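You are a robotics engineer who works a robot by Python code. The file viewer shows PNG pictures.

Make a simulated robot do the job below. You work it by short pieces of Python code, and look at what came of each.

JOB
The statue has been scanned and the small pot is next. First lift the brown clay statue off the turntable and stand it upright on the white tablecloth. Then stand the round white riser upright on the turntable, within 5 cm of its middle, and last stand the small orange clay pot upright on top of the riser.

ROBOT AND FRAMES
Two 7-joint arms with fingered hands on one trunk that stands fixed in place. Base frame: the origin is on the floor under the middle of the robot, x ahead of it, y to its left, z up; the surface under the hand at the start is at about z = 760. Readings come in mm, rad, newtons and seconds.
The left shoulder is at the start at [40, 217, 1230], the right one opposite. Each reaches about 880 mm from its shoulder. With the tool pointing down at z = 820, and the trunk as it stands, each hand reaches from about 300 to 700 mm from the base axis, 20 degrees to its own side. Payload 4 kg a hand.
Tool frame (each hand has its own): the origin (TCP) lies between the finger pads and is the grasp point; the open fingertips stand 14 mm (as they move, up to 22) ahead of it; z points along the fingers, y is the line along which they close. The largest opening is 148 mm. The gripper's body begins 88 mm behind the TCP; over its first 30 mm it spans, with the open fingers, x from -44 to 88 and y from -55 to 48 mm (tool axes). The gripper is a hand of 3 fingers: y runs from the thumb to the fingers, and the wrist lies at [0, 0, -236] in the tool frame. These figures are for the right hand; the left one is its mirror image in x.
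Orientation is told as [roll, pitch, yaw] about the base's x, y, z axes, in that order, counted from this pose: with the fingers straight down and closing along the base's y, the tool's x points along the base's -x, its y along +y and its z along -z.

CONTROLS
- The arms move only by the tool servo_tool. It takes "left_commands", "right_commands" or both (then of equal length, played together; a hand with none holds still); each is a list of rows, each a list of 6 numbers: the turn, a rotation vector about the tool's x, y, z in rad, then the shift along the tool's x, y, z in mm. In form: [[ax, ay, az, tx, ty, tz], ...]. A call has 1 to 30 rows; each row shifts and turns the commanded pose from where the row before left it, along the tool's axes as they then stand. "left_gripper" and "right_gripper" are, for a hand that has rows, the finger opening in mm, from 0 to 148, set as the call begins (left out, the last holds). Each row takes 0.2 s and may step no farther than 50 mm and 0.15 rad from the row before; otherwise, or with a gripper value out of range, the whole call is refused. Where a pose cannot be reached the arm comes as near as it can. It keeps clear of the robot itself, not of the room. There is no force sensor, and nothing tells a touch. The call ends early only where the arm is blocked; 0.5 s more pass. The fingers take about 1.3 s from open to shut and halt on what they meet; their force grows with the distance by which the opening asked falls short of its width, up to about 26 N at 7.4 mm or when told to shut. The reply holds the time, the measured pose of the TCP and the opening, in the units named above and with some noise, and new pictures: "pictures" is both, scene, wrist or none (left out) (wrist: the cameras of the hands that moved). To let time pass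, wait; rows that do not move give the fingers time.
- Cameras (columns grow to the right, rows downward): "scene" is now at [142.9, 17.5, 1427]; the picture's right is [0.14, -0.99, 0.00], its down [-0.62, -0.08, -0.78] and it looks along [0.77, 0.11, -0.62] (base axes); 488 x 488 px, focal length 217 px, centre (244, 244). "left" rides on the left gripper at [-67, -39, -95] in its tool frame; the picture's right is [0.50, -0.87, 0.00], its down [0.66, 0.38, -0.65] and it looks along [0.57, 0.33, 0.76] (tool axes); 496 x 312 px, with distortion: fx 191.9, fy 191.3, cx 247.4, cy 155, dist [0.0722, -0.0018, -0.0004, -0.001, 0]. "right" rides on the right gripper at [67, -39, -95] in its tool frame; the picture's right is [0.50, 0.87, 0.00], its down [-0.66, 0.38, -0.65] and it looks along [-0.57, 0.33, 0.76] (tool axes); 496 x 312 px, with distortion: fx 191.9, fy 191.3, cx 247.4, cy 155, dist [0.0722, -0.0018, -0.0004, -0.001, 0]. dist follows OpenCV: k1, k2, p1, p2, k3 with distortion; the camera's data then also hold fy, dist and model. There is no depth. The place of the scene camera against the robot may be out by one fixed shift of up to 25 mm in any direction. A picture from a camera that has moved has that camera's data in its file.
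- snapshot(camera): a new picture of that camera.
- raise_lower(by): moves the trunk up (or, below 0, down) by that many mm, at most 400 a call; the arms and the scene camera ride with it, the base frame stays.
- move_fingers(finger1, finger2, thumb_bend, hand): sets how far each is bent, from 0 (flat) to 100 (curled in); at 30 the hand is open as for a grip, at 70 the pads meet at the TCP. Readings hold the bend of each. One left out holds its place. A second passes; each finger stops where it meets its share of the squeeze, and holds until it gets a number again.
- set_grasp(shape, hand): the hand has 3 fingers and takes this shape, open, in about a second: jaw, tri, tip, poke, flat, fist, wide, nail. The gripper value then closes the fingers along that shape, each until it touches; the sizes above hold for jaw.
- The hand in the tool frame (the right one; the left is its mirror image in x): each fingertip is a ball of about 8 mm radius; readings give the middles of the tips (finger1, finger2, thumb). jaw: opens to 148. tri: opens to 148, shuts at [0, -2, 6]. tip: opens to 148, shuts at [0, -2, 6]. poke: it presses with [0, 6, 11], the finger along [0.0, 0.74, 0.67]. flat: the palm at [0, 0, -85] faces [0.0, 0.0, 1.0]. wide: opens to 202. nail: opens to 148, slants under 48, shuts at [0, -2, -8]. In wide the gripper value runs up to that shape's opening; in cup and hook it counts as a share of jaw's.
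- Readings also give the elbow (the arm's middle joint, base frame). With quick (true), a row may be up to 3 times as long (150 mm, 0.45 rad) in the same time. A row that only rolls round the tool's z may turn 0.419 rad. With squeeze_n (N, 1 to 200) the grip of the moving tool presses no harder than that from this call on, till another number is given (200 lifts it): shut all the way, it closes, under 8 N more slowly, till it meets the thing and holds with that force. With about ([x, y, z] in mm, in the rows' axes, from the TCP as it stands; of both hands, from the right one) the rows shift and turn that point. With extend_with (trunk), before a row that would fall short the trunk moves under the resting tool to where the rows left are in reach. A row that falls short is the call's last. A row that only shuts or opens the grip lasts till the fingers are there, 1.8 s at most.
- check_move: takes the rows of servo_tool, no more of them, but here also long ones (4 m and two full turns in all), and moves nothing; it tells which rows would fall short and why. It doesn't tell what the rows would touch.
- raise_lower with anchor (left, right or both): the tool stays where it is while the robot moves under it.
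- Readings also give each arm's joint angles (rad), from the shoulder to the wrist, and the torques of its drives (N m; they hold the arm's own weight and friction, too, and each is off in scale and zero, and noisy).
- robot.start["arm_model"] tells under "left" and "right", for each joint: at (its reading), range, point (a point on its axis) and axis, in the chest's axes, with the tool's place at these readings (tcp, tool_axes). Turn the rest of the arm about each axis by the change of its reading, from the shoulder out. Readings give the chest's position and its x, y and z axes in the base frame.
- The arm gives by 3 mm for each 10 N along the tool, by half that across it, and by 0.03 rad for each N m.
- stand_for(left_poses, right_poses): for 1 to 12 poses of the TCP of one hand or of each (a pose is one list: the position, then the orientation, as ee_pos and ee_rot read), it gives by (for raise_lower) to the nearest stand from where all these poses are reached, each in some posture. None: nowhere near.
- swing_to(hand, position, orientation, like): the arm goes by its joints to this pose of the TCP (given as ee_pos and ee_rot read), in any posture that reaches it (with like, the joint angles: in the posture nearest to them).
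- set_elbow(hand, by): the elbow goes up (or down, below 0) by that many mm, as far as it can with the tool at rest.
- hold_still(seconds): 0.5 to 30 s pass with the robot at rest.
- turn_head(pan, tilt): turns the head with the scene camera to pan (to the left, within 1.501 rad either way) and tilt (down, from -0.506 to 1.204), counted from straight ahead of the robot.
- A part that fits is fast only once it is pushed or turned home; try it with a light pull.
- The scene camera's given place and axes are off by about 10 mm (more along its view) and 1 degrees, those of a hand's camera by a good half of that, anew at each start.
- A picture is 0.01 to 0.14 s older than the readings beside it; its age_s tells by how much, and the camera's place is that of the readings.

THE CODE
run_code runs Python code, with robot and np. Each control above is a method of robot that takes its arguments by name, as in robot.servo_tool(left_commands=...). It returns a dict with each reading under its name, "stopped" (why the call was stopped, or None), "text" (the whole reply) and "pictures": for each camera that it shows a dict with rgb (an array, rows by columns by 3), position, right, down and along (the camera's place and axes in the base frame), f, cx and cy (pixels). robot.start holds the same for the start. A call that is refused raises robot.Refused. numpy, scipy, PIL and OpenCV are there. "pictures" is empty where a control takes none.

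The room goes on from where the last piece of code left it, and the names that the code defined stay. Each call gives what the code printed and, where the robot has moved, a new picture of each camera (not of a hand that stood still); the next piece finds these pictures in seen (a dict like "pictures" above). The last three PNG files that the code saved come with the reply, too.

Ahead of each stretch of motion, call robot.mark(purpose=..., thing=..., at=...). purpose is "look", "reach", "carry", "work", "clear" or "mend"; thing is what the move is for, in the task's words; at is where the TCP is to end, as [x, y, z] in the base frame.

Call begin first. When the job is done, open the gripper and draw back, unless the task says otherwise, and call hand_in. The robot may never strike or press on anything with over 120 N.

Request:
begin()

```text
The code runs in /workdir/runs/start0.
time: 0.0
left_ee_pos: [393.2, 306.8, 1149.5]
left_ee_rot: [-0.002, 0.002, 0.0]
left_opening: 147.9
left_shape: jaw
left_bend: [30.0, 30.0, 30.0]
left_fingertips: [[-71.1, 40.7, 5.7], [71.0, 41.3, 5.9], [-0.1, -82.0, 5.9]]
left_joint angles: [1.969, 1.061, -1.529, 2.051, -2.049, 2.292, -1.368]
left_joint torques: [15.65, -2.54, 5.03, -1.03, 0.11, 0.02, -0.02]
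left_elbow: [229.8, 524.2, 1310.4]
right_ee_pos: [514.6, -83.2, 1147.4]
right_ee_rot: [-0.001, 0.002, 0.0]
right_opening: 147.9
right_shape: jaw
right_bend: [30.0, 30.0, 30.0]
right_fingertips: [[70.9, 40.8, 6.1], [-70.8, 41.3, 6.3], [0.1, -82.1, 6.3]]
right_joint angles: [1.803, 0.377, -1.426, 1.52, -2.185, 2.271, 1.932]
right_joint torques: [17.95, 0.05, 6.16, -0.49, 0.03, 0.15, 0.03]
right_elbow: [379.4, -322.0, 1314.5]
trunk travel left (down, up): [-400.0, 106.0]
chest position: [4.9, 1.3, 1228.9]
chest axes: [[1.0, 0.0, -0.0044], [0.0, 1.0, -0.0011], [0.0044, 0.0011, 1.0]]
head pan, tilt: [0.136, 0.668]
at 0 s; pictures: scene, right, left
```

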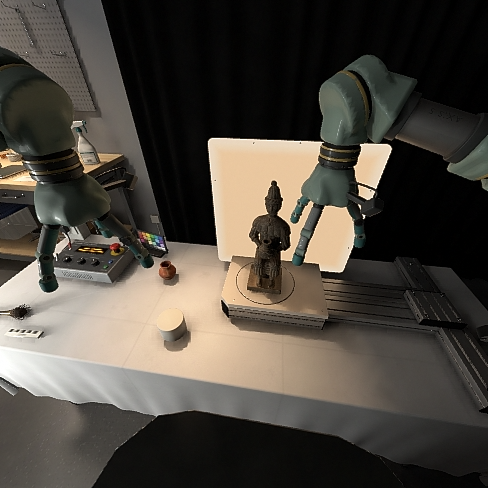

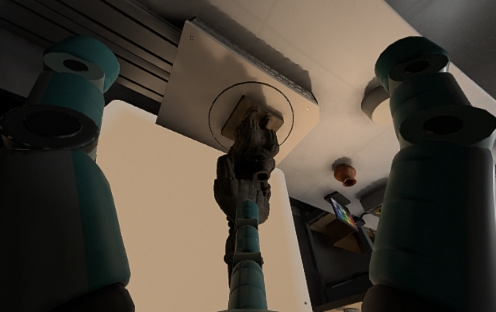

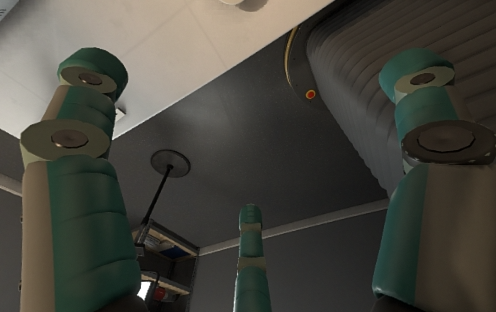

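```python
from PIL import Image
import cv2, json
S=robot.start
print(S.keys())
for k,v in S['pictures'].items():
    print(k,{a:(b if a!='rgb' else b.shape) for a,b in v.items()})
print(S['arm_model'])
def up(img,box,s,name,gamma=1.0):
    x0,y0,x1,y1=box
    a=img[y0:y1,x0:x1].astype(float)/255
    a=(a**gamma*255).astype(np.uint8)
    a=cv2.resize(a,None,fx=s,fy=s,interpolation=cv2.INTER_CUBIC)
    Image.fromarray(a).save(name)
up(S['pictures']['scene']['rgb'],(130,160,350,370),5,'a.png',0.7)
up(S['pictures']['right']['rgb'],(140,0,420,260),4,'b.png',0.6)
up(S['pictures']['scene']['rgb'],(0,0,488,488),2,'c.png',0.7)
```

```text
dict_keys(['stopped', 'text', 'time', 'left_ee_pos', 'left_ee_rot', 'left_opening', 'left_shape', 'left_bend', 'left_fingertips', 'left_joint angles', 'left_joint torques', 'left_elbow', 'right_ee_pos', 'right_ee_rot', 'right_opening', 'right_shape', 'right_bend', 'right_fingertips', 'right_joint angles', 'right_joint torques', 'right_elbow', 'trunk travel left (down, up)', 'chest position', 'chest axes', 'head pan, tilt', 'pictures', 'arm_model'])
scene {'position': array([ 142.9,   17.5, 1427. ]), 'right': array([ 1.355e-01, -9.908e-01,  5.000e-04]), 'down': array([-0.6176, -0.0849, -0.7819]), 'along': array([ 0.7747,  0.1056, -0.6234]), 'f': 216.8, 'cx': 244.0, 'cy': 244.0, 'age_s': 0.031, 'rgb': (488, 488, 3)}
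right {'position': array([ 446. , -122.4, 1242.6]), 'right': array([-0.4991,  0.8665,  0.    ]), 'down': array([0.6562, 0.378 , 0.6531]), 'along': array([ 0.5659,  0.326 , -0.7573]), 'f': 191.9, 'cx': 247.4, 'cy': 155.0, 'fy': 191.3, 'dist': array([ 0.0722, -0.0018, -0.0004, -0.001 ,  0.    ]), 'model': 'radial', 'age_s': 0.038, 'rgb': (312, 496, 3)}
left {'position': array([ 460.1,  267.1, 1245.9]), 'right': array([-4.994e-01, -8.664e-01,  8.000e-04]), 'down': array([-0.6548,  0.378 ,  0.6546]), 'along': array([-0.5674,  0.3264, -0.756 ]), 'f': 191.9, 'cx': 247.4, 'cy': 155.0, 'fy': 191.3, 'dist': array([ 0.0722, -0.0018, -0.0004, -0.001 ,  0.    ]), 'model': 'radial', 'age_s': 0.041, 'rgb': (312, 496, 3)}
{'left': {'at': [1.96925, 1.06133, -1.52961, 2.05059, -2.04937, 2.29232, -1.36834], 'range': [[-1.15192, 2.96706], [-0.40143, 2.56563], [-2.56563, 2.56563], [0.03491, 2.51327], [-2.86234, 2.86234], [-2.86234, 2.86234], [-3.00197, 3.00197]], 'point': [[34.5, 145.1, 1.1], [34.5, 215.2, 1.2], [83.7, 310.8, 22.3], [222.0, 519.3, 82.8], [288.5, 461.6, 115.2], [381.1, 303.8, 162.1], [381.5, 303.8, 107.1]], 'axis': [[0.0, -1.0, -0.0011], [-0.3921, -0.001, 0.9199], [-0.4486, -0.8728, -0.1922], [0.4249, -0.0191, -0.905], [-0.4904, 0.8355, -0.2479], [0.1701, 0.8476, 0.5026], [-0.0079, -0.0013, 1.0]], 'slides': [False, False, False, False, False, False, False], 'tcp': [383.0, 304.1, -73.6], 'tool_axes': [[-1.0, -0.0001, -0.0079], [-0.0001, 1.0, 0.0013], [0.0079, 0.0013, -1.0]]}, 'right': {'at': [1.80223, 0.37717, -1.42593, 1.51966, -2.18602, 2.27067, 1.93208], 'range': [[-1.15192, 2.96706], [-0.40143, 2.56563], [-2.56563, 2.56563], [0.03491, 2.51327], [-2.86234, 2.86234], [-2.86234, 2.86234], [-3.00197, 3.00197]], 'point': [[34.5, -147.8, 0.8], [34.5, -217.9, 0.7], [133.6, -258.3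, 24.5], [374.4, -324.8, 86.7], [433.6, -257.3, 114.0], [502.8, -87.4, 158.8], [503.2, -87.3, 103.8]], 'axis': [[0.0, -1.0, -0.0011], [0.2336, 0.0011, -0.9723], [0.904, -0.3685, 0.2168], [-0.2828, -0.1352, 0.9496], [0.3664, 0.8997, 0.2373], [-0.3022, 0.8111, -0.5008], [0.0073, 0.002, -1.0]], 'slides': [False, False, False, False, False, False, False], 'tcp': [504.5, -86.9, -76.9], 'tool_axes': [[-1.0, 0.0002, -0.0073], [0.0002, 1.0, 0.002], [0.0073, 0.002, -1.0]]}}
at 0 s; pictures: a.png, b.png, c.png
```

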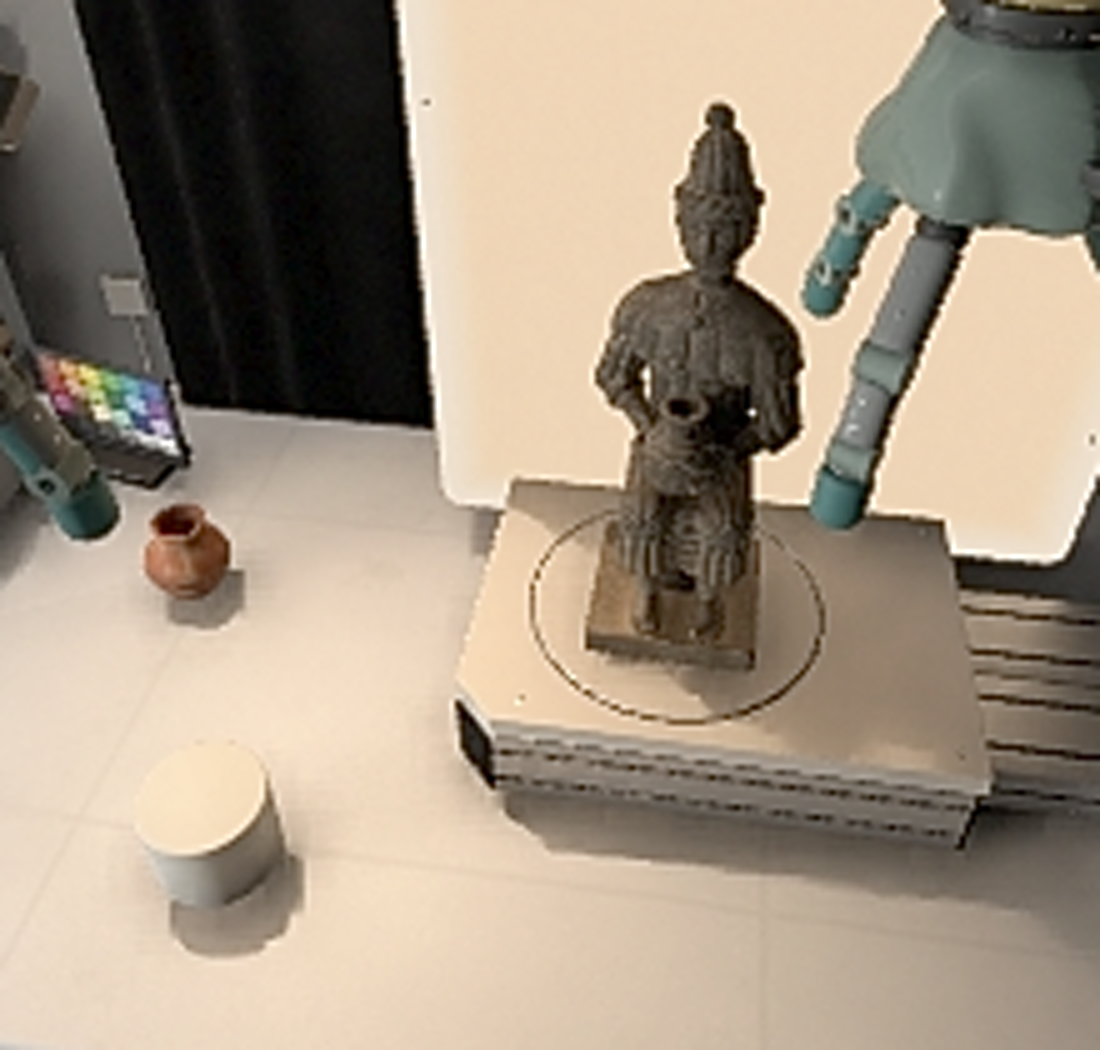

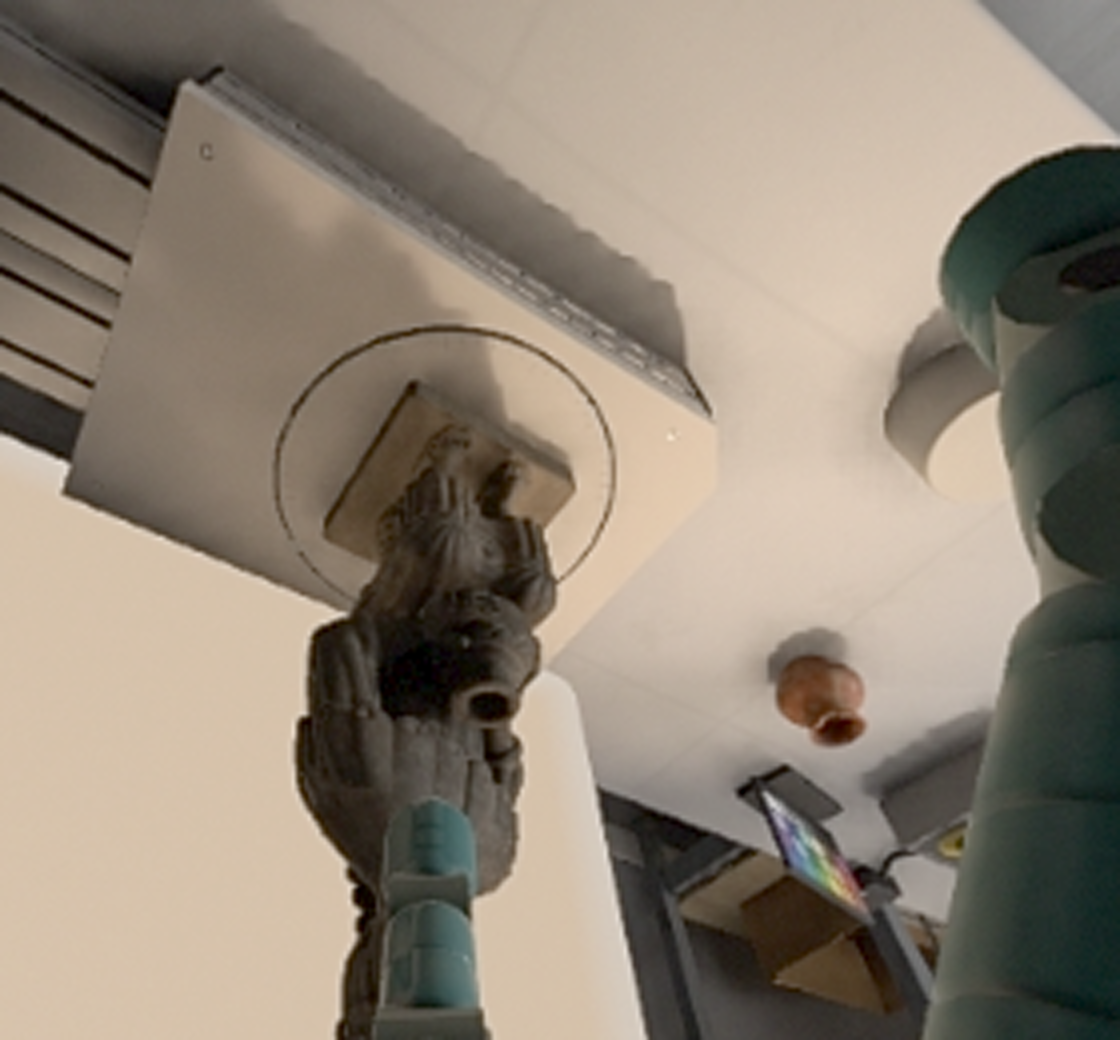

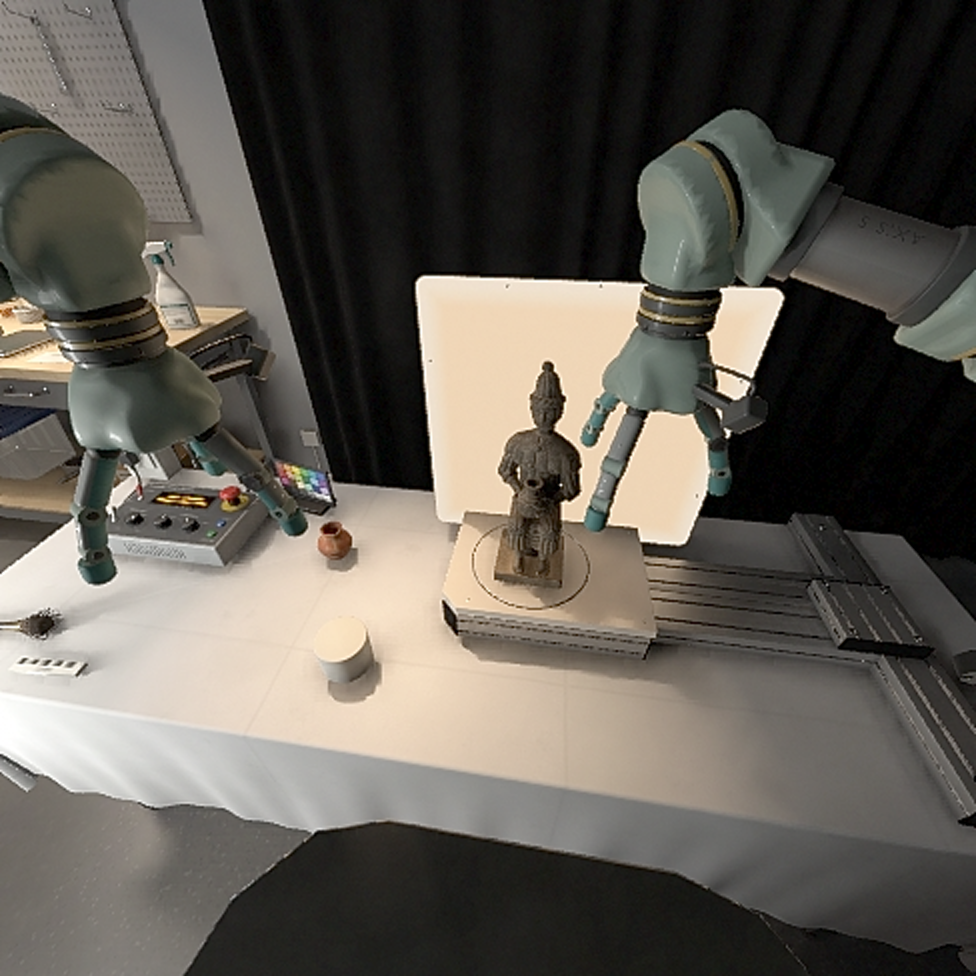

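```python
from scipy.spatial.transform import Rotation as Rot
np.set_printoptions(precision=1,suppress=True)
R0=np.diag([-1.,1.,-1.])
def rotm(rpy): return Rot.from_euler('xyz',rpy).as_matrix()@R0
def torpy(R): return Rot.from_matrix(R@R0.T).as_euler('xyz')
def Kof(c): return np.array([[c['f'],0,c['cx']],[0,c.get('fy',c['f']),c['cy']],[0,0,1.]])
def Rof(c): return np.array([c['right'],c['down'],c['along']],float)
def ray(c,u,v):
    if 'dist' in c:
        p=cv2.undistortPoints(np.array([[[u,v]]],float),Kof(c),np.array(c['dist'],float))[0,0]
    else: p=[(u-c['cx'])/c['f'],(v-c['cy'])/c['f']]
    d=Rof(c).T@np.array([p[0],p[1],1.]); return np.array(c['position'],float),d/np.linalg.norm(d)
def proj(c,P):
    P=np.atleast_2d(np.array(P,float))
    q=(P-c['position'])@Rof(c).T
    o=cv2.projectPoints(q,np.zeros(3),np.zeros(3),Kof(c),np.array(c.get('dist',np.zeros(5)),float))[0][:,0]
    return o
def onz(c,u,v,z):
    o,d=ray(c,u,v); return o+d*(z-o[2])/d[2]
def tri(*obs):
    A=np.zeros((3,3));b=np.zeros(3);rs=[]
    for c,u,v in obs:
        o,d=ray(c,u,v);M=np.eye(3)-np.outer(d,d);A+=M;b+=M@o;rs.append((o,M))
    P=np.linalg.solve(A,b)
    return P,[round(float(np.linalg.norm(M@(P-o))),1) for o,M in rs]
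def avg(cam,n=6):
    ims=[];c=None
    for i in range(n):
        r=robot.snapshot(camera=cam); c=r['pictures'][cam]; ims.append(c['rgb'].astype(float))
    c=dict(c); c['rgb']=np.mean(ims,0).round().astype(np.uint8); return c
def grid(c,box,s,name,gamma=0.7,pts=None,step=10,lines=None):
    x0,y0,x1,y1=box
    a=(c['rgb'][y0:y1,x0:x1].astype(float)/255)**gamma*255
    a=np.ascontiguousarray(cv2.resize(a.astype(np.uint8),None,fx=s,fy=s,interpolation=cv2.INTER_CUBIC))
    f=lambda u,v:(int(round((u-x0+.5)*s-.5)),int(round((v-y0+.5)*s-.5)))
    for u in range((x0//step+1)*step,x1,step):
        X=f(u,0)[0]; cv2.line(a,(X,0),(X,8),(0,255,0),1); cv2.putText(a,str(u),(X-12,20),0,0.38,(0,200,255),1)
    for v in range((y0//step+1)*step,y1,step):
        Y=f(0,v)[1]; cv2.line(a,(0,Y),(8,Y),(0,255,0),1); cv2.putText(a,str(v),(10,Y+4),0,0.38,(0,200,255),1)
    if pts is not None:
        for u,v in pts: cv2.circle(a,f(u,v),3,(255,0,0),-1)
    if lines is not None:
        for L in lines:
            cv2.polylines(a,[np.array([f(u,v) for u,v in L],np.int32)],False,(0,255,0),1)
    Image.fromarray(a).save(name)
sc0=S['pictures']['scene']; rc0=S['pictures']['right']; lc0=S['pictures']['left']
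A=lambda x,y:(130+(x+.5)/5-.5,160+(y+.5)/5-.5)
B=lambda x,y:(140+(x+.5)/4-.5,0+(y+.5)/4-.5)
pairs={'potmouth':((177,520),(838,730)),'jug mouth':((686,407),(490,704)),'plate FR':((990,790),(186,86)),'plate BR':((944,520),(64,492)),
'plate FL':((494,722),(716,424)),'base FR top':((753,652),(414,385)),'base FL top':((586,632),(573,474)),'base BR':((760,530),(325,533)),'hole FL':((521,697),(671,435)),'hole FR':((962,756),(206,152)),'crease':((765,912),(490,112))}
for k,(a,b) in pairs.items(): print(k,*tri((sc0,*A(*a)),(rc0,*B(*b))))
def tips(r,h):
    R=rotm(r[h+'_ee_rot']); return np.array(r[h+'_ee_pos'])+np.array(r[h+'_fingertips'])@R.T
pts=np.vstack([proj(sc0,tips(S,'left')),proj(sc0,tips(S,'right'))]);print(pts)
grid(sc0,(20,180,380,310),4,'a.png',pts=pts)
print(proj(rc0,tips(S,'right')),proj(lc0,tips(S,'left')))
grid(rc0,(0,0,496,312),2,'b.png',pts=proj(rc0,tips(S,'right')),step=20)
grid(lc0,(0,0,496,312),2,'c.png',pts=proj(lc0,tips(S,'left')),step=20)
```

```text
potmouth [700.8 400.3 833.9] [10.9, 10.9]
jug mouth [ 636.7   15.5 1036.7] [9.5, 9.5]
plate FR [ 536.2 -181.1  859.1] [3.7, 3.7]
plate BR [ 737.  -176.7  883.8] [6.4, 6.4]
plate FL [542.8 116.9 851.4] [7.8, 7.8]
base FR top [592.3 -43.  885.4] [9.6, 9.6]
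base FL top [602.4  63.3 870.3] [12.7, 12.7]
base BR [688.  -46.  896.8] [11.2, 11.2]
hole FL [560.9 101.4 852.8] [10.1, 10.1]
hole FR [ 551.8 -166.   866.7] [4.2, 4.2]
crease [490.1 -59.7 770. ] [4.4, 4.4]
[[110.5 241.7]
 [ 56.3 295.2]
 [149.2 271.2]
 [297.5 266.8]
 [294.  225.2]
 [356.3 248.6]]
[[386.4  81.4]
 [247.6 213.6]
 [106.2  81. ]] [[104.5  77. ]
 [245.9 212.1]
 [385.5  77.9]]
at 0 s; pictures: a.png, b.png, c.png
```

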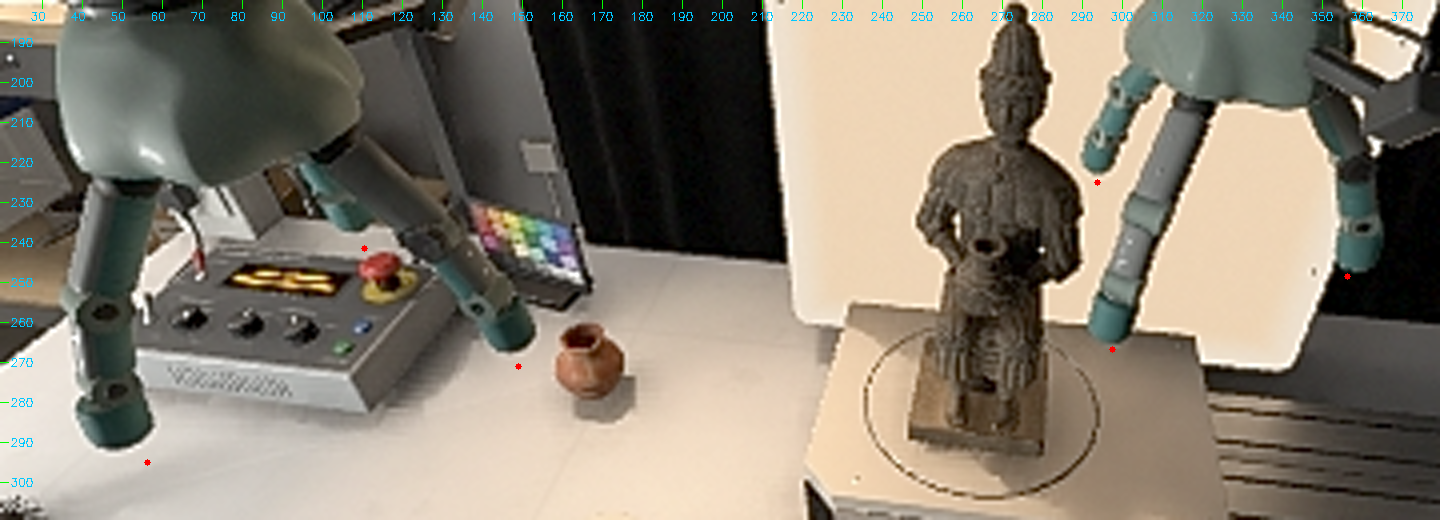

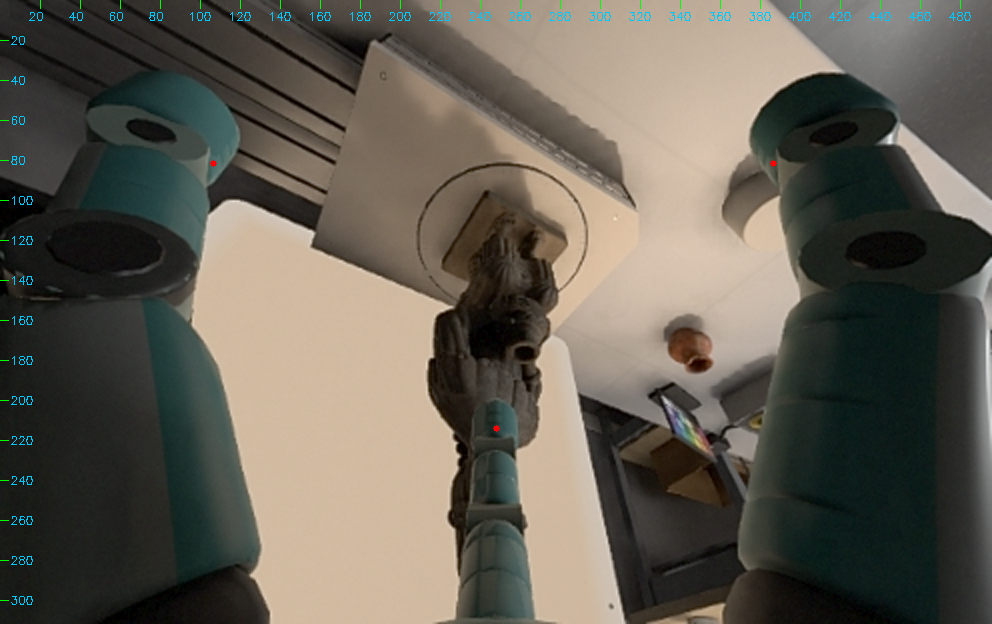

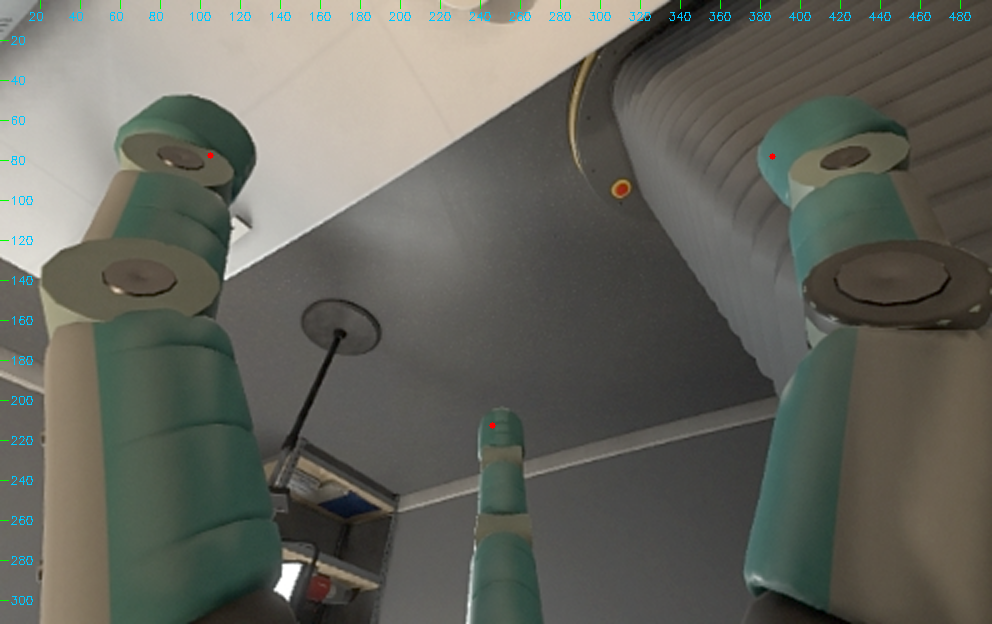

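```python
sc0=avg('scene',8); rc0=avg('right',8); lc0=avg('left',6)
print(sc0['position'],rc0['position'],lc0['position'])
grid(sc0,(214,172,334,336),7,'a.png',gamma=0.55)
grid(rc0,(148,8,328,248),5,'b.png',gamma=0.5)
grid(sc0,(130,220,230,360),8,'c.png',gamma=0.9)
```

```text
[ 142.9   17.5 1427. ] [ 446.  -122.4 1242.6] [ 460.1  267.1 1245.9]
at 0 s; pictures: a.png, b.png, c.png
```

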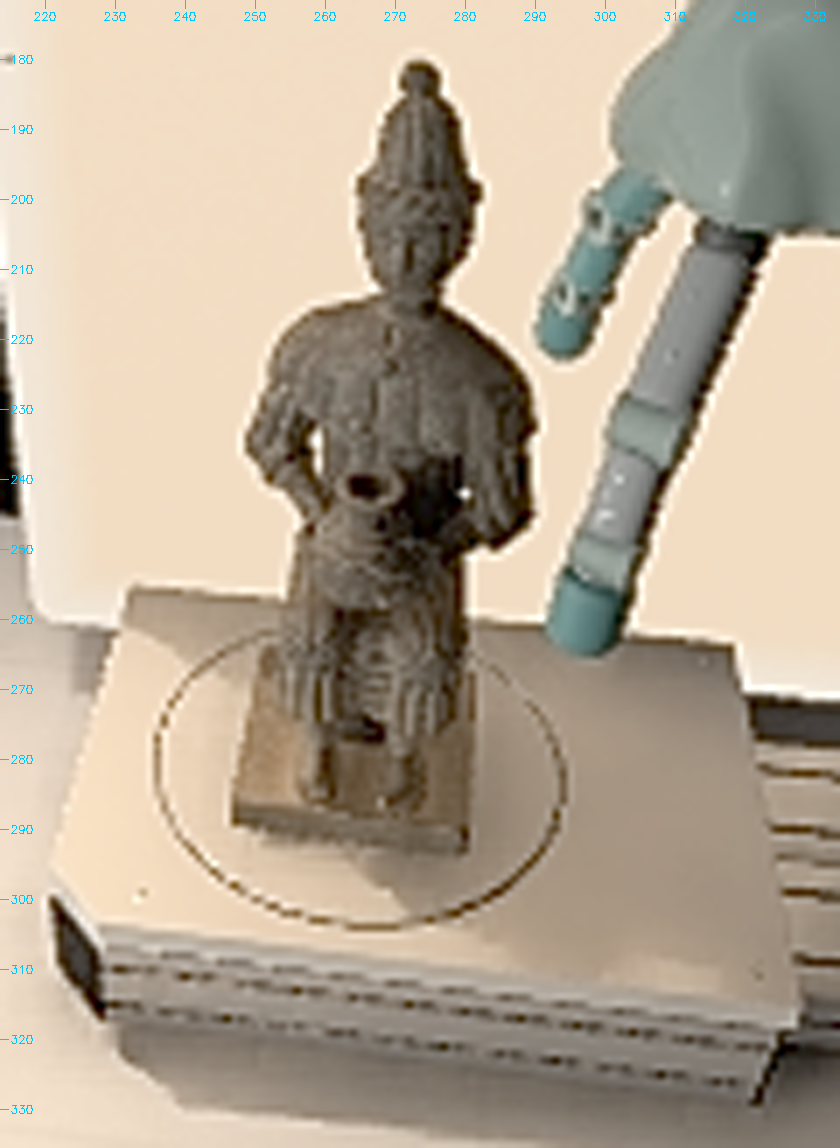

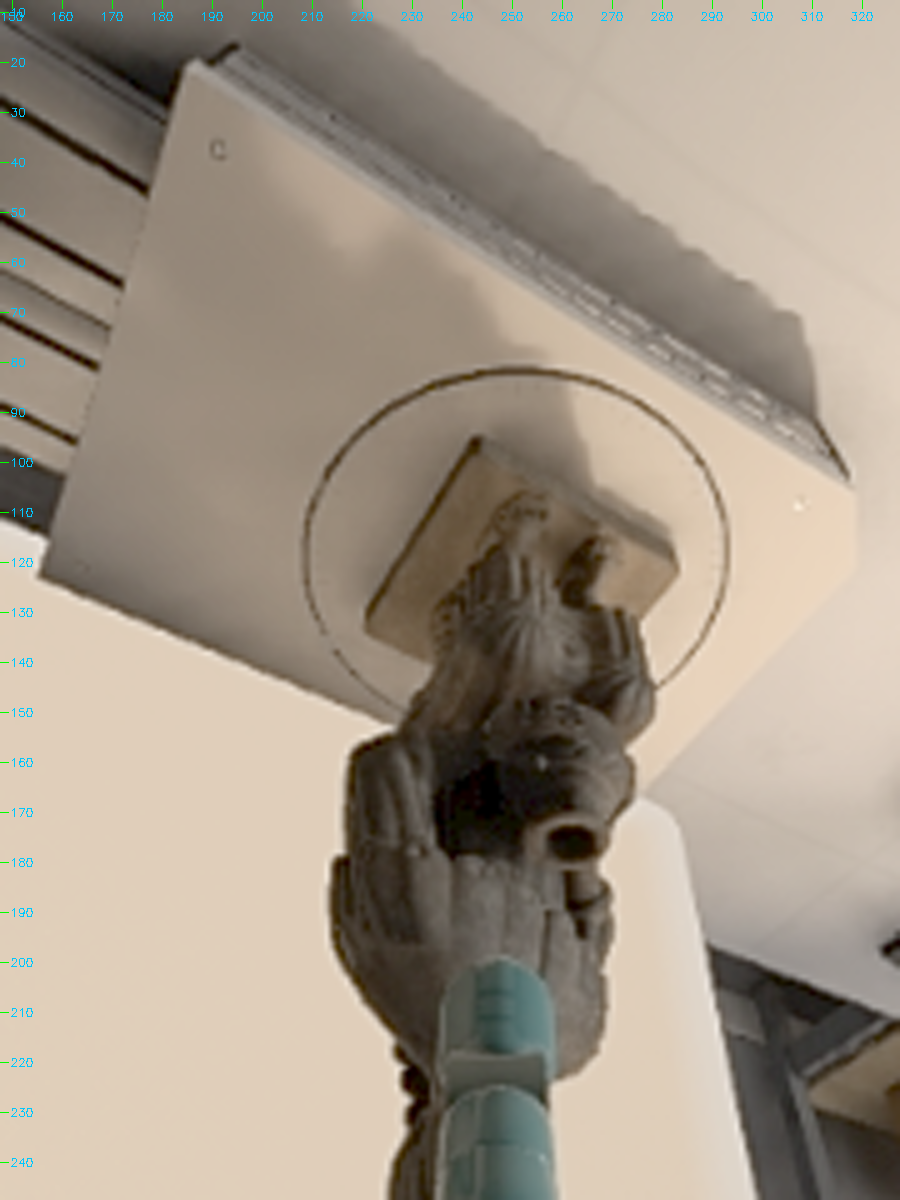

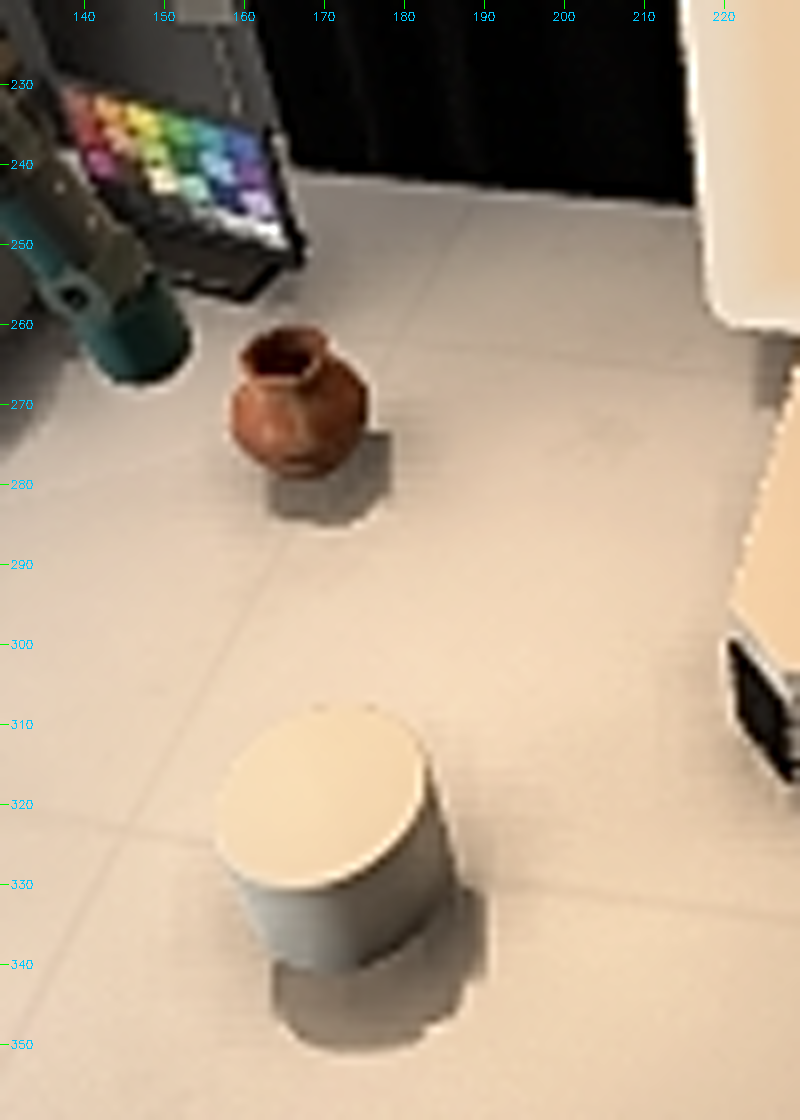

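```python
def enh(c,box,s,name,step=10):
    x0,y0,x1,y1=box
    g=cv2.cvtColor(c['rgb'],cv2.COLOR_RGB2GRAY).astype(float)
    d=np.clip(128+12*(cv2.GaussianBlur(g,(0,0),0.7)-cv2.GaussianBlur(g,(0,0),3)),0,255).astype(np.uint8)
    cc=dict(c);cc['rgb']=np.dstack([d]*3);grid(cc,box,s,name,gamma=1,step=step)
grid(rc0,(300,0,440,240),5,'a.png',gamma=0.7)
grid(sc0,(0,220,488,440),3,'b.png',gamma=0.8,step=20)
grid(lc0,(0,0,360,160),4,'c.png',gamma=1.0,step=20)
```

```text
at 0 s; pictures: a.png, b.png, c.png
```

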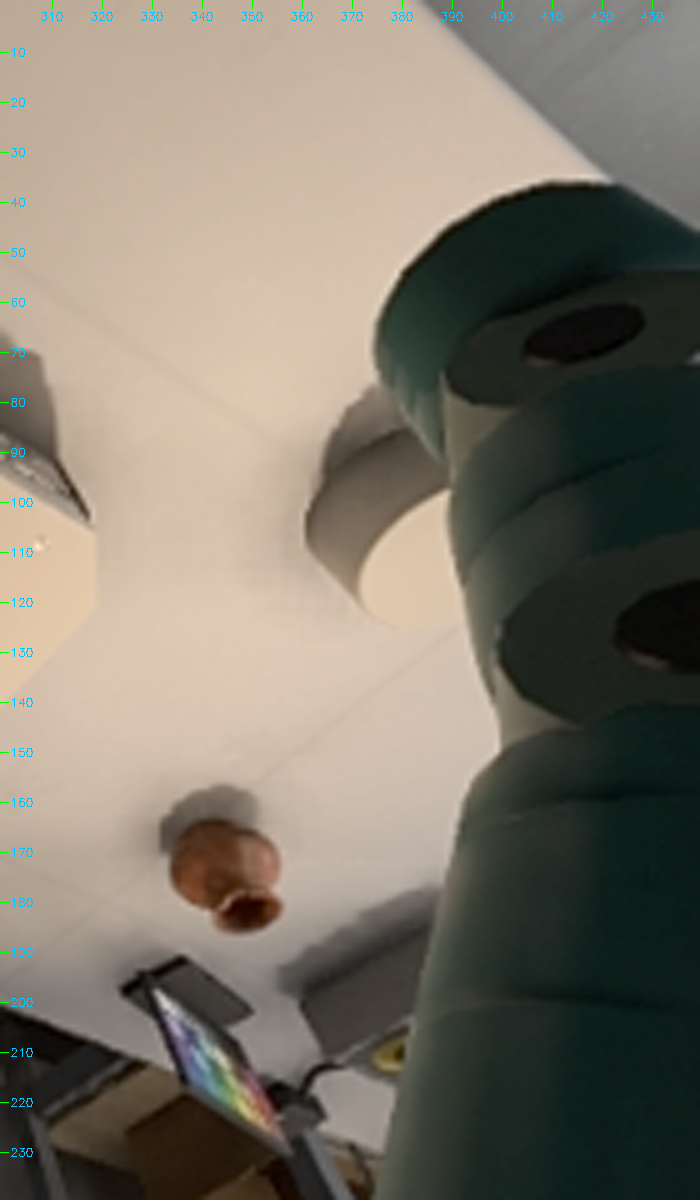

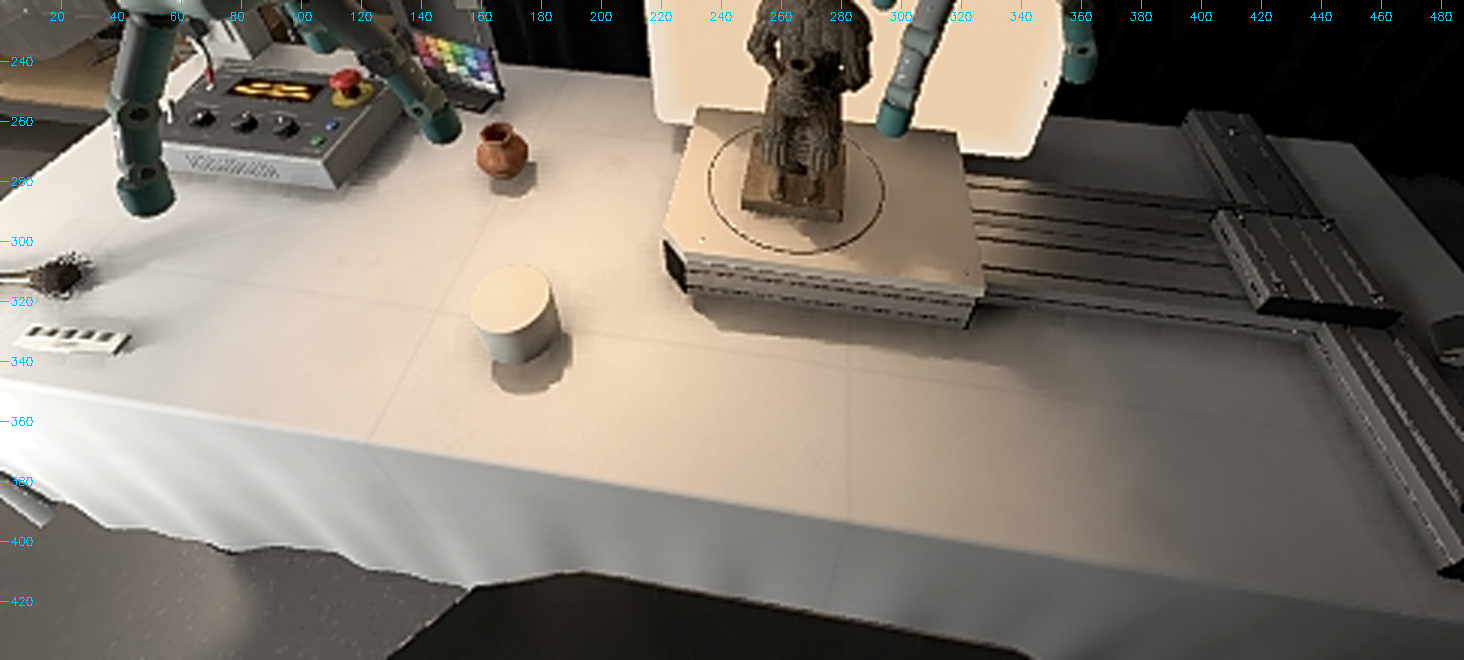

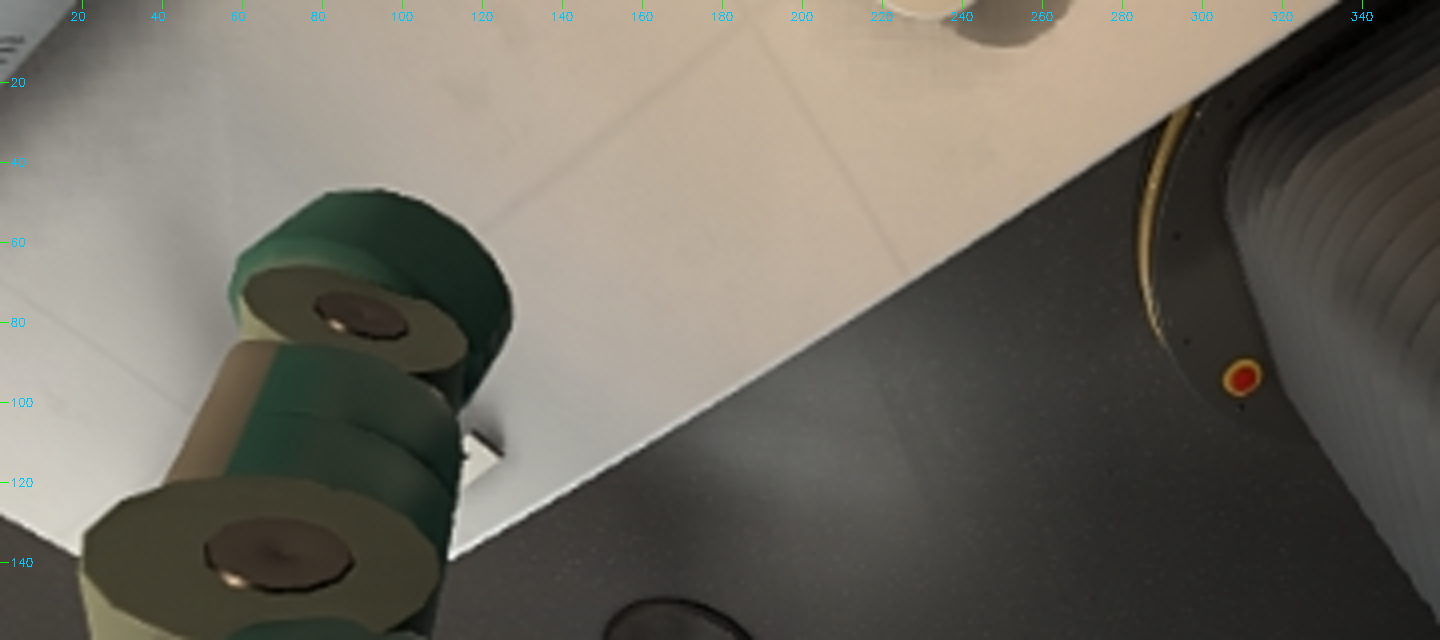

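```python
from scipy.optimize import least_squares
def corr(c,p):
    # p: rotvec (camera axes), shift (camera axes)
    d=dict(c);R=Rof(c); U,_,Vt=np.linalg.svd(R);R=U@Vt
    Rn=Rot.from_rotvec(p[:3]).as_matrix()@R
    d['right'],d['down'],d['along']=Rn; d['position']=np.array(c['position'])+R.T@p[3:6]; return d
views={'s0':('scene',sc0),'r0':('right',rc0),'l0':('left',lc0)}
F={ # name:(plane,{view:(u,v,sigma)})
'pFR':('plate',{'s0':(327.9,315.6,.8),'r0':(185.2,20,.7)}),
'pBR':('plate',{'s0':(318.3,264,.5),'r0':(155.2,123,.5)}),
'pFL':('plate',{'s0':(228.6,303.4,.8),'r0':(318.6,105,.8)}),
'pFL2':('plate',{'s0':(220.4,294.7,1.2),'r0':(318.8,121.2,1.2)}),
'hFL':('plate',{'s0':(233.7,299.1,.6),'r0':(307.4,108.2,.5)}),
'hFR':('plate',{'s0':(322,310.4,.6),'r0':(191.2,37.6,.5)}),
'hBR':('plate',{'s0':(314.4,265.9,.6),'r0':(164.6,121.2,.7)}),
'jug':(None,{'s0':(266,241,.4),'r0':(261.8,176,.5)}),
'bFR':('base',{'s0':(280.3,289.9,.6),'r0':(243.8,97,.7)}),
'bFL':('base',{'s0':(246.9,285.6,.6),'r0':(283.6,121.2,.7)}),
'prof':(None,{'s0':(321.4,329.1,.7),'r0':(195.2,16.4,.7)}),
'c1':('table',{'s0':(283,342,.8),'r0':(262,27.6,.8)}),
'pot':(None,{'s0':(164.9,263.9,.4),'r0':(349.2,181.8,.4)}),
'c2':('table',{'s0':(146.2,323.7,.6),'l0':(187.6,5.1,.8)}),
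'c3':('table',{'s0':(179.6,262.4,.8),'r0':(320.2,181,1)}),
'c4':('table',{'s0':(122.3,367.3,1),'l0':(228.4,68.9,1)}),
}
TIP=[('s0',S,'left',[(106.4,233.4),(48.4,285.1),(146.6,262.1)],1.2),('s0',S,'right',[(297.1,259.6),(294.1,219.1),(359.1,242.1)],1.2),
('r0',S,'right',[(412,60),(247.5,209),(82,60)],5),('l0',S,'left',[(93,72),(250.5,213),(416,72)],5)]
planes=['table','plate','base']
def BA(verbose=True):
    names=list(F)
    P0=[tri(*[(views[v][1],o[0],o[1]) for v,o in F[n][1].items()])[0] for n in names]
    x0=np.r_[np.zeros(18),[760,850,865],[5,0],np.ravel(P0)]
    idx={'scene':0,'right':6,'left':12}
    def cams(x): return {v:corr(c,x[idx[k]:idx[k]+6]) for v,(k,c) in views.items()}
    def res(x,det=False):
        C=cams(x);r=[];D={}
        r+=list(x[0:3]/0.014)+list(x[3:6]/np.array([12,12,15]))
        for i in (6,12): r+=list(x[i:i+3]/0.009)+list(x[i+3:i+6]/np.array([4,4,6]))
        r.append((x[18]-760)/4); r+=[(x[21]-5)/4,x[22]/4]
        for j,n in enumerate(names):
            P=x[23+3*j:26+3*j];pl,ob=F[n];D[n]=[]
            for v,(u,w,s) in ob.items():
                e=proj(C[v],P)[0]-[u,w]; r+=list(e/s);D[n].append((v,e.round(1).tolist()))
            if pl: r.append((P[2]-x[18+planes.index(pl)])/0.7)
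        for v,rd,h,uv,s in TIP:
            t=np.array(rd[h+'_fingertips'],float); rad=t*[1,1,0]; rad/=np.linalg.norm(rad,axis=1)[:,None]
            t=t+rad*x[21]+[0,0,x[22]]
            W=np.array(rd[h+'_ee_pos'])+t@rotm(rd[h+'_ee_rot']).T
            e=proj(C[v],W)-np.array(uv); r+=list(e.ravel()/s); D[v+h]=e.round(1).tolist()
        return D if det else np.array(r)
    o=least_squares(res,x0,loss='soft_l1',f_scale=1.5,x_scale=np.r_[np.tile([.01]*3+[5]*3,3),np.ones(len(x0)-18)*5])
    x=o.x; cov=np.linalg.inv(o.jac.T@o.jac);sd=np.sqrt(np.diag(cov))
    PP={n:x[23+3*j:26+3*j] for j,n in enumerate(names)}
    if verbose:
        print('cost',o.cost)
        for k,i in idx.items(): print(k,np.degrees(x[i:i+3]).round(2).tolist(),x[i+3:i+6])
        print('planes',x[18:21],sd[18:21],'tip',x[21:23])
        D=res(x,True)
        for j,n in enumerate(names): print(n,PP[n],sd[23+3*j:26+3*j],D[n])
        for k in D:
            if k not in F: print(k,D[k])
    return {k:x[i:i+6] for k,i in idx.items()},cams(x),PP,x[18:21]
CP,C,PP,ZP=BA()
```

```text
cost 13.00635476516222
scene [-0.31, 0.29, 0.42] [ 4.4 15.8  7.7]
right [0.12, -0.21, -0.1] [-0.7  7.   5.9]
left [-0.05, 0.25, -0.09] [-3.1  0.4  5. ]
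planes [758.5 841.6 863.8] [3.7 5.1 5.6] tip [ 2.6 -3. ]
pFR [ 546.8 -183.2  841.6] [3.2 2.6 5.1] [('s0', [0.1, 0.4]), ('r0', [-0.0, 0.1])]
pBR [ 775.4 -183.   841.6] [6.  3.1 5.1] [('s0', [0.2, -0.3]), ('r0', [0.2, -0.1])]
pFL [547.1 120.  841.7] [3.4 2.6 5.1] [('s0', [-0.3, 0.1]), ('r0', [-0.2, -0.1])]
pFL2 [577.5 151.4 841.6] [4.1 3.5 5.1] [('s0', [0.3, -0.0]), ('r0', [0.2, 0.1])]
hFL [565.3 104.9 841.6] [3.3 2.3 5.1] [('s0', [0.3, 0.3]), ('r0', [0.1, 0.2])]
hFR [ 565.2 -167.1  841.6] [3.3 2.4 5.1] [('s0', [-0.3, -0.3]), ('r0', [-0.1, -0.1])]
hBR [ 760.  -165.9  841.6] [5.8 3.1 5.1] [('s0', [-0.1, 0.1]), ('r0', [-0.1, 0.1])]
jug [ 644.8   20.1 1025.8] [3.4 1.6 4.1] [('s0', [0.0, 0.1]), ('r0', [0.0, 0.1])]
bFR [604.9 -38.6 863.9] [3.8 2.  5.6] [('s0', [-0.1, 0.5]), ('r0', [-0.2, 0.3])]
bFL [609.4  68.3 863.7] [4.  2.5 5.6] [('s0', [0.4, -0.0]), ('r0', [0.3, 0.2])]
prof [ 548.2 -180.3  766.8] [4.1 3.1 8.4] [('s0', [-0.0, -0.0]), ('r0', [-0.0, -0.0])]
c1 [496.4 -57.2 758.5] [3.2 2.5 3.8] [('s0', [-0.8, -1.5]), ('r0', [-0.2, -0.8])]
pot [701.8 402.5 827.4] [5.6 4.9 6.2] [('s0', [0.0, 0.1]), ('r0', [0.0, 0.1])]
c2 [487.7 388.6 758.6] [3.  3.2 3.8] [('s0', [-0.4, 0.2]), ('l0', [0.1, -0.4])]
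c3 [789.9 391.3 758.5] [6.1 5.4 3.8] [('s0', [-0.2, -0.5]), ('r0', [-0.1, -0.7])]
c4 [353.1 386.3 758.5] [3.  3.5 3.8] [('s0', [0.6, -0.3]), ('l0', [-0.1, 0.7])]
s0left [[1.0, -0.9], [-0.6, 0.6], [0.3, 0.1]]
s0right [[-0.2, 0.2], [-0.3, -1.0], [0.2, -0.3]]
r0right [[-4.6, -0.7], [0.2, 3.0], [3.0, -1.2]]
l0left [[1.5, -0.3], [-0.3, 5.0], [-3.5, -1.0]]
at 0 s; pictures: none, as the robot has not moved
```

```python
s,r_,l_=C['s0'],C['r0'],C['l0']
A7=lambda x,y:(214+(x+.5)/7-.5,172+(y+.5)/7-.5)
B5=lambda x,y:(148+(x+.5)/5-.5,8+(y+.5)/5-.5)
C8=lambda x,y:(130+(x+.5)/8-.5,220+(y+.5)/8-.5)
def fitc(P):
    P=np.array(P)[:,:2];a=np.linalg.lstsq(np.c_[2*P,np.ones(len(P))],(P**2).sum(1),rcond=None)[0];return a[:2],np.sqrt(a[2]+a[:2]@a[:2])
print('tt',fitc([onz(s,*A7(*p),ZP[1]) for p in [(156,760),(190,680),(270,634),(200,865),(290,918),(370,929),(470,908),(545,850),(566,780),(530,690)]]))
print('tt',fitc([onz(r_,*B5(*p),ZP[1]) for p in [(305,550),(340,450),(420,390),(520,370),(620,394),(700,460),(728,550),(705,635),(340,660)]]))
print('base BR',onz(r_,*B5(366,627),ZP[2]),'BL',onz(s,*A7(262,645),ZP[2]))
print('base bottom',onz(s,*A7(467,853),ZP[1]),onz(s,*A7(233,822),ZP[1]))
def onx(c,u,v,x):
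    o,d=ray(c,u,v); return o+d*(x-o[0])/d[0]
for X in (670,685,700):
    print('X',X)
    for n,p in dict(top=(420,62),knob=(420,80),hatL=(358,185),hatR=(482,190),neckL=(383,295),neckR=(440,303),shL=(272,350),shR=(530,380),elbL=(246,440),elbR=(535,510),hipL=(292,560),hipR=(466,570)).items(): print('  ',n,onx(s,*A7(*p),X))
# riser
top=[(215,820),(235,760),(290,716),(350,704),(405,722),(427,770),(410,825),(355,872),(290,889),(235,868)]
for z in (800,810,820,830): print(z,fitc([onz(s,*C8(*p),z) for p in top]))
print('bot',fitc([onz(s,*C8(*p),ZP[0]) for p in [(275,955),(320,972),(380,960),(430,925),(458,880)]]))
A5=lambda x,y:(300+(x+.5)/5-.5,0+(y+.5)/5-.5)
for z in (800,810,820,830): print(z,[onz(r_,*A5(*p),z) for p in [(358,580),(380,532),(440,492),(385,625)]])
print([onz(r_,*A5(*p),ZP[0]) for p in [(305,525),(330,475),(400,430)]])
```

```text
tt (array([663. ,  12.9]), np.float64(101.94881858893689))
tt (array([664.2,  13.8]), np.float64(101.1651891693482))
base BR [709.2 -42.2 863.8] BL [714.1  68.7 863.8]
base bottom [611.2 -41.1 841.6] [613.5  70.1 841.6]
X 670
   top [ 670.    14.3 1198.9]
   knob [ 670.    13.7 1192.2]
   hatL [ 670.    33.4 1149.5]
   hatR [ 670.   -13.1 1150.9]
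   neckL [ 670.    20.5 1102.7]
   neckR [ 670.    -2.1 1101.1]
   shL [ 670.    64.1 1072.9]
   shR [ 670.   -41.6 1068.5]
   elbL [ 670.    74.1 1026.1]
   elbR [ 670.   -52.5 1002.3]
   hipL [670.   51.8 960.9]
   hipR [670.  -26.8 964.8]
X 685
   top [ 685.    14.3 1192.9]
   knob [ 685.    13.7 1186.1]
   hatL [ 685.    34.  1142.1]
   hatR [ 685.   -13.8 1143.5]
   neckL [ 685.    20.8 1094. ]
   neckR [ 685.    -2.6 1092.3]
   shL [ 685.    65.6 1063.3]
   shR [ 685.   -43.2 1058.8]
   elbL [ 685.    75.9 1015.2]
   elbR [685.  -54.3 990.7]
   hipL [685.   52.9 948.2]
   hipR [685.  -27.9 952.2]
X 700
   top [ 700.    14.4 1187. ]
   knob [ 700.    13.8 1179.9]
   hatL [ 700.    34.6 1134.7]
   hatR [ 700.   -14.5 1136.2]
   neckL [ 700.    21.  1085.3]
   neckR [ 700.    -3.  1083.6]
   shL [ 700.    67.  1053.8]
   shR [ 700.   -44.7 1049.2]
   elbL [ 700.    77.6 1004.3]
   elbR [700.  -56.1 979.2]
   hipL [700.   54.  935.4]
   hipR [700.  -29.  939.6]
800 (array([494.5, 299.4]), np.float64(40.84888054381406))
810 (array([488.6, 294.7]), np.float64(40.17909329031162))
820 (array([482.8, 290. ]), np.float64(39.509306036814486))
830 (array([477. , 285.3]), np.float64(38.83951878331168))
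bot (array([486.4, 290.5]), np.float64(42.41643096567686))
800 [array([514.8, 280.9, 800. ]), array([492.7, 267. , 800. ]), array([466.5, 272.8, 800. ]), array([525.6, 315.9, 800. ])]
810 [array([513.4, 271.9, 810. ]), array([491.8, 258.3, 810. ]), array([466.3, 264. , 810. ]), array([524. , 306.1, 810. ])]
820 [array([512.1, 262.9, 820. ]), array([490.9, 249.6, 820. ]), array([466. , 255.1, 820. ]), array([522.4, 296.3, 820. ])]
830 [array([510.7, 253.9, 830. ]), array([490.1, 240.9, 830. ]), array([465.7, 246.3, 830. ]), array([520.8, 286.4, 830. ])]
[array([512.1, 265.8, 758.5]), array([487.7, 253.4, 758.5]), array([456.6, 263. , 758.5])]
at 0 s; pictures: none, as the robot has not moved
```

```python
print('panel BL',tri((s,218.8,259.3),(r_,281.5,170.5)))
print('panel BR',tri((s,345.5,271.3),(r_,114,100)))
pts=[]
for X in (670,685,700):
    for p in [(358,185),(482,190),(420,62),(530,380),(272,350),(535,510)]:
        pts.append(proj(r_,onx(s,*A7(*p),X))[0])
print(np.array(pts).reshape(3,6,2))
grid(r_,(190,130,310,312),6,'a.png',gamma=0.5,pts=pts)
def Rtool(yaw,pitch,roll=0):
    # tool z: heading yaw (deg), pitched down by pitch; tool x up
    a,p=np.radians([yaw,pitch])
    z=np.array([np.cos(a)*np.cos(p),np.sin(a)*np.cos(p),-np.sin(p)]); y=np.array([np.sin(a),-np.cos(a),0]); x=np.cross(y,z)
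    return np.c_[x,y,z]@Rot.from_rotvec([0,0,np.radians(roll)]).as_matrix()
def rows_from(poses):
    out=[]
    for (p0,Ra),(p1,Rb) in zip(poses[:-1],poses[1:]):
        out.append(list(Rot.from_matrix(Ra.T@Rb).as_rotvec())+list(Ra.T@(np.array(p1)-np.array(p0))))
    return [[float(v) for v in r] for r in out]
cur={h:(np.array(S[h+'_ee_pos']),rotm(S[h+'_ee_rot'])) for h in ('left','right')}
for yaw,pitch in [(80,15),(85,15),(80,5),(75,15)]:
    R=Rtool(yaw,pitch);G=np.array([692,8,1048.])
    ps=[cur['right'],(G-140*R[:,2],R),(G,R),(G+[0,0,30],R),(np.array([480,-260,1070]),R),(np.array([480,-260,965]),R)]
    print(yaw,pitch,robot.check_move(right_commands=rows_from(ps))['text'])
```

```text
panel BL (array([796.6, 213.5, 790.4]), [1.1, 1.1])
panel BR (array([ 780.3, -284.8,  813.7]), [5.5, 5.5])
[[[266.1 266. ]
  [232.6 259.4]
  [254.2 318.8]
  [218.3 193.8]
  [278.2 216.4]
  [216.8 160.2]]

 [[259.7 263.7]
  [226.8 257.3]
  [246.7 314. ]
  [214.  193.7]
  [273.  215.8]
  [213.2 160.9]]

 [[254.  261.6]
  [221.6 255.4]
  [240.1 309.8]
  [210.1 193.6]
  [268.2 215.2]
  [209.8 161.5]]]
80 15 every row is in reach
right fingertips at the last pose, as now bent (base frame): [[523.0, -246.0, 1032.0], [517.0, -281.0, 895.0], [399.0, -242.0, 964.0]]
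85 15 every row is in reach
right fingertips at the last pose, as now bent (base frame): [[522.0, -242.0, 1032.0], [519.0, -278.0, 895.0], [398.0, -249.0, 964.0]]
80 5 every row is in reach
right fingertips at the last pose, as now bent (base frame): [[521.0, -257.0, 1036.0], [519.0, -269.0, 894.0], [399.0, -242.0, 965.0]]
75 15 every row is in reach
right fingertips at the last pose, as now bent (base frame): [[525.0, -250.0, 1032.0], [515.0, -285.0, 895.0], [401.0, -235.0, 964.0]]
at 0 s; pictures: scene, a.png
```

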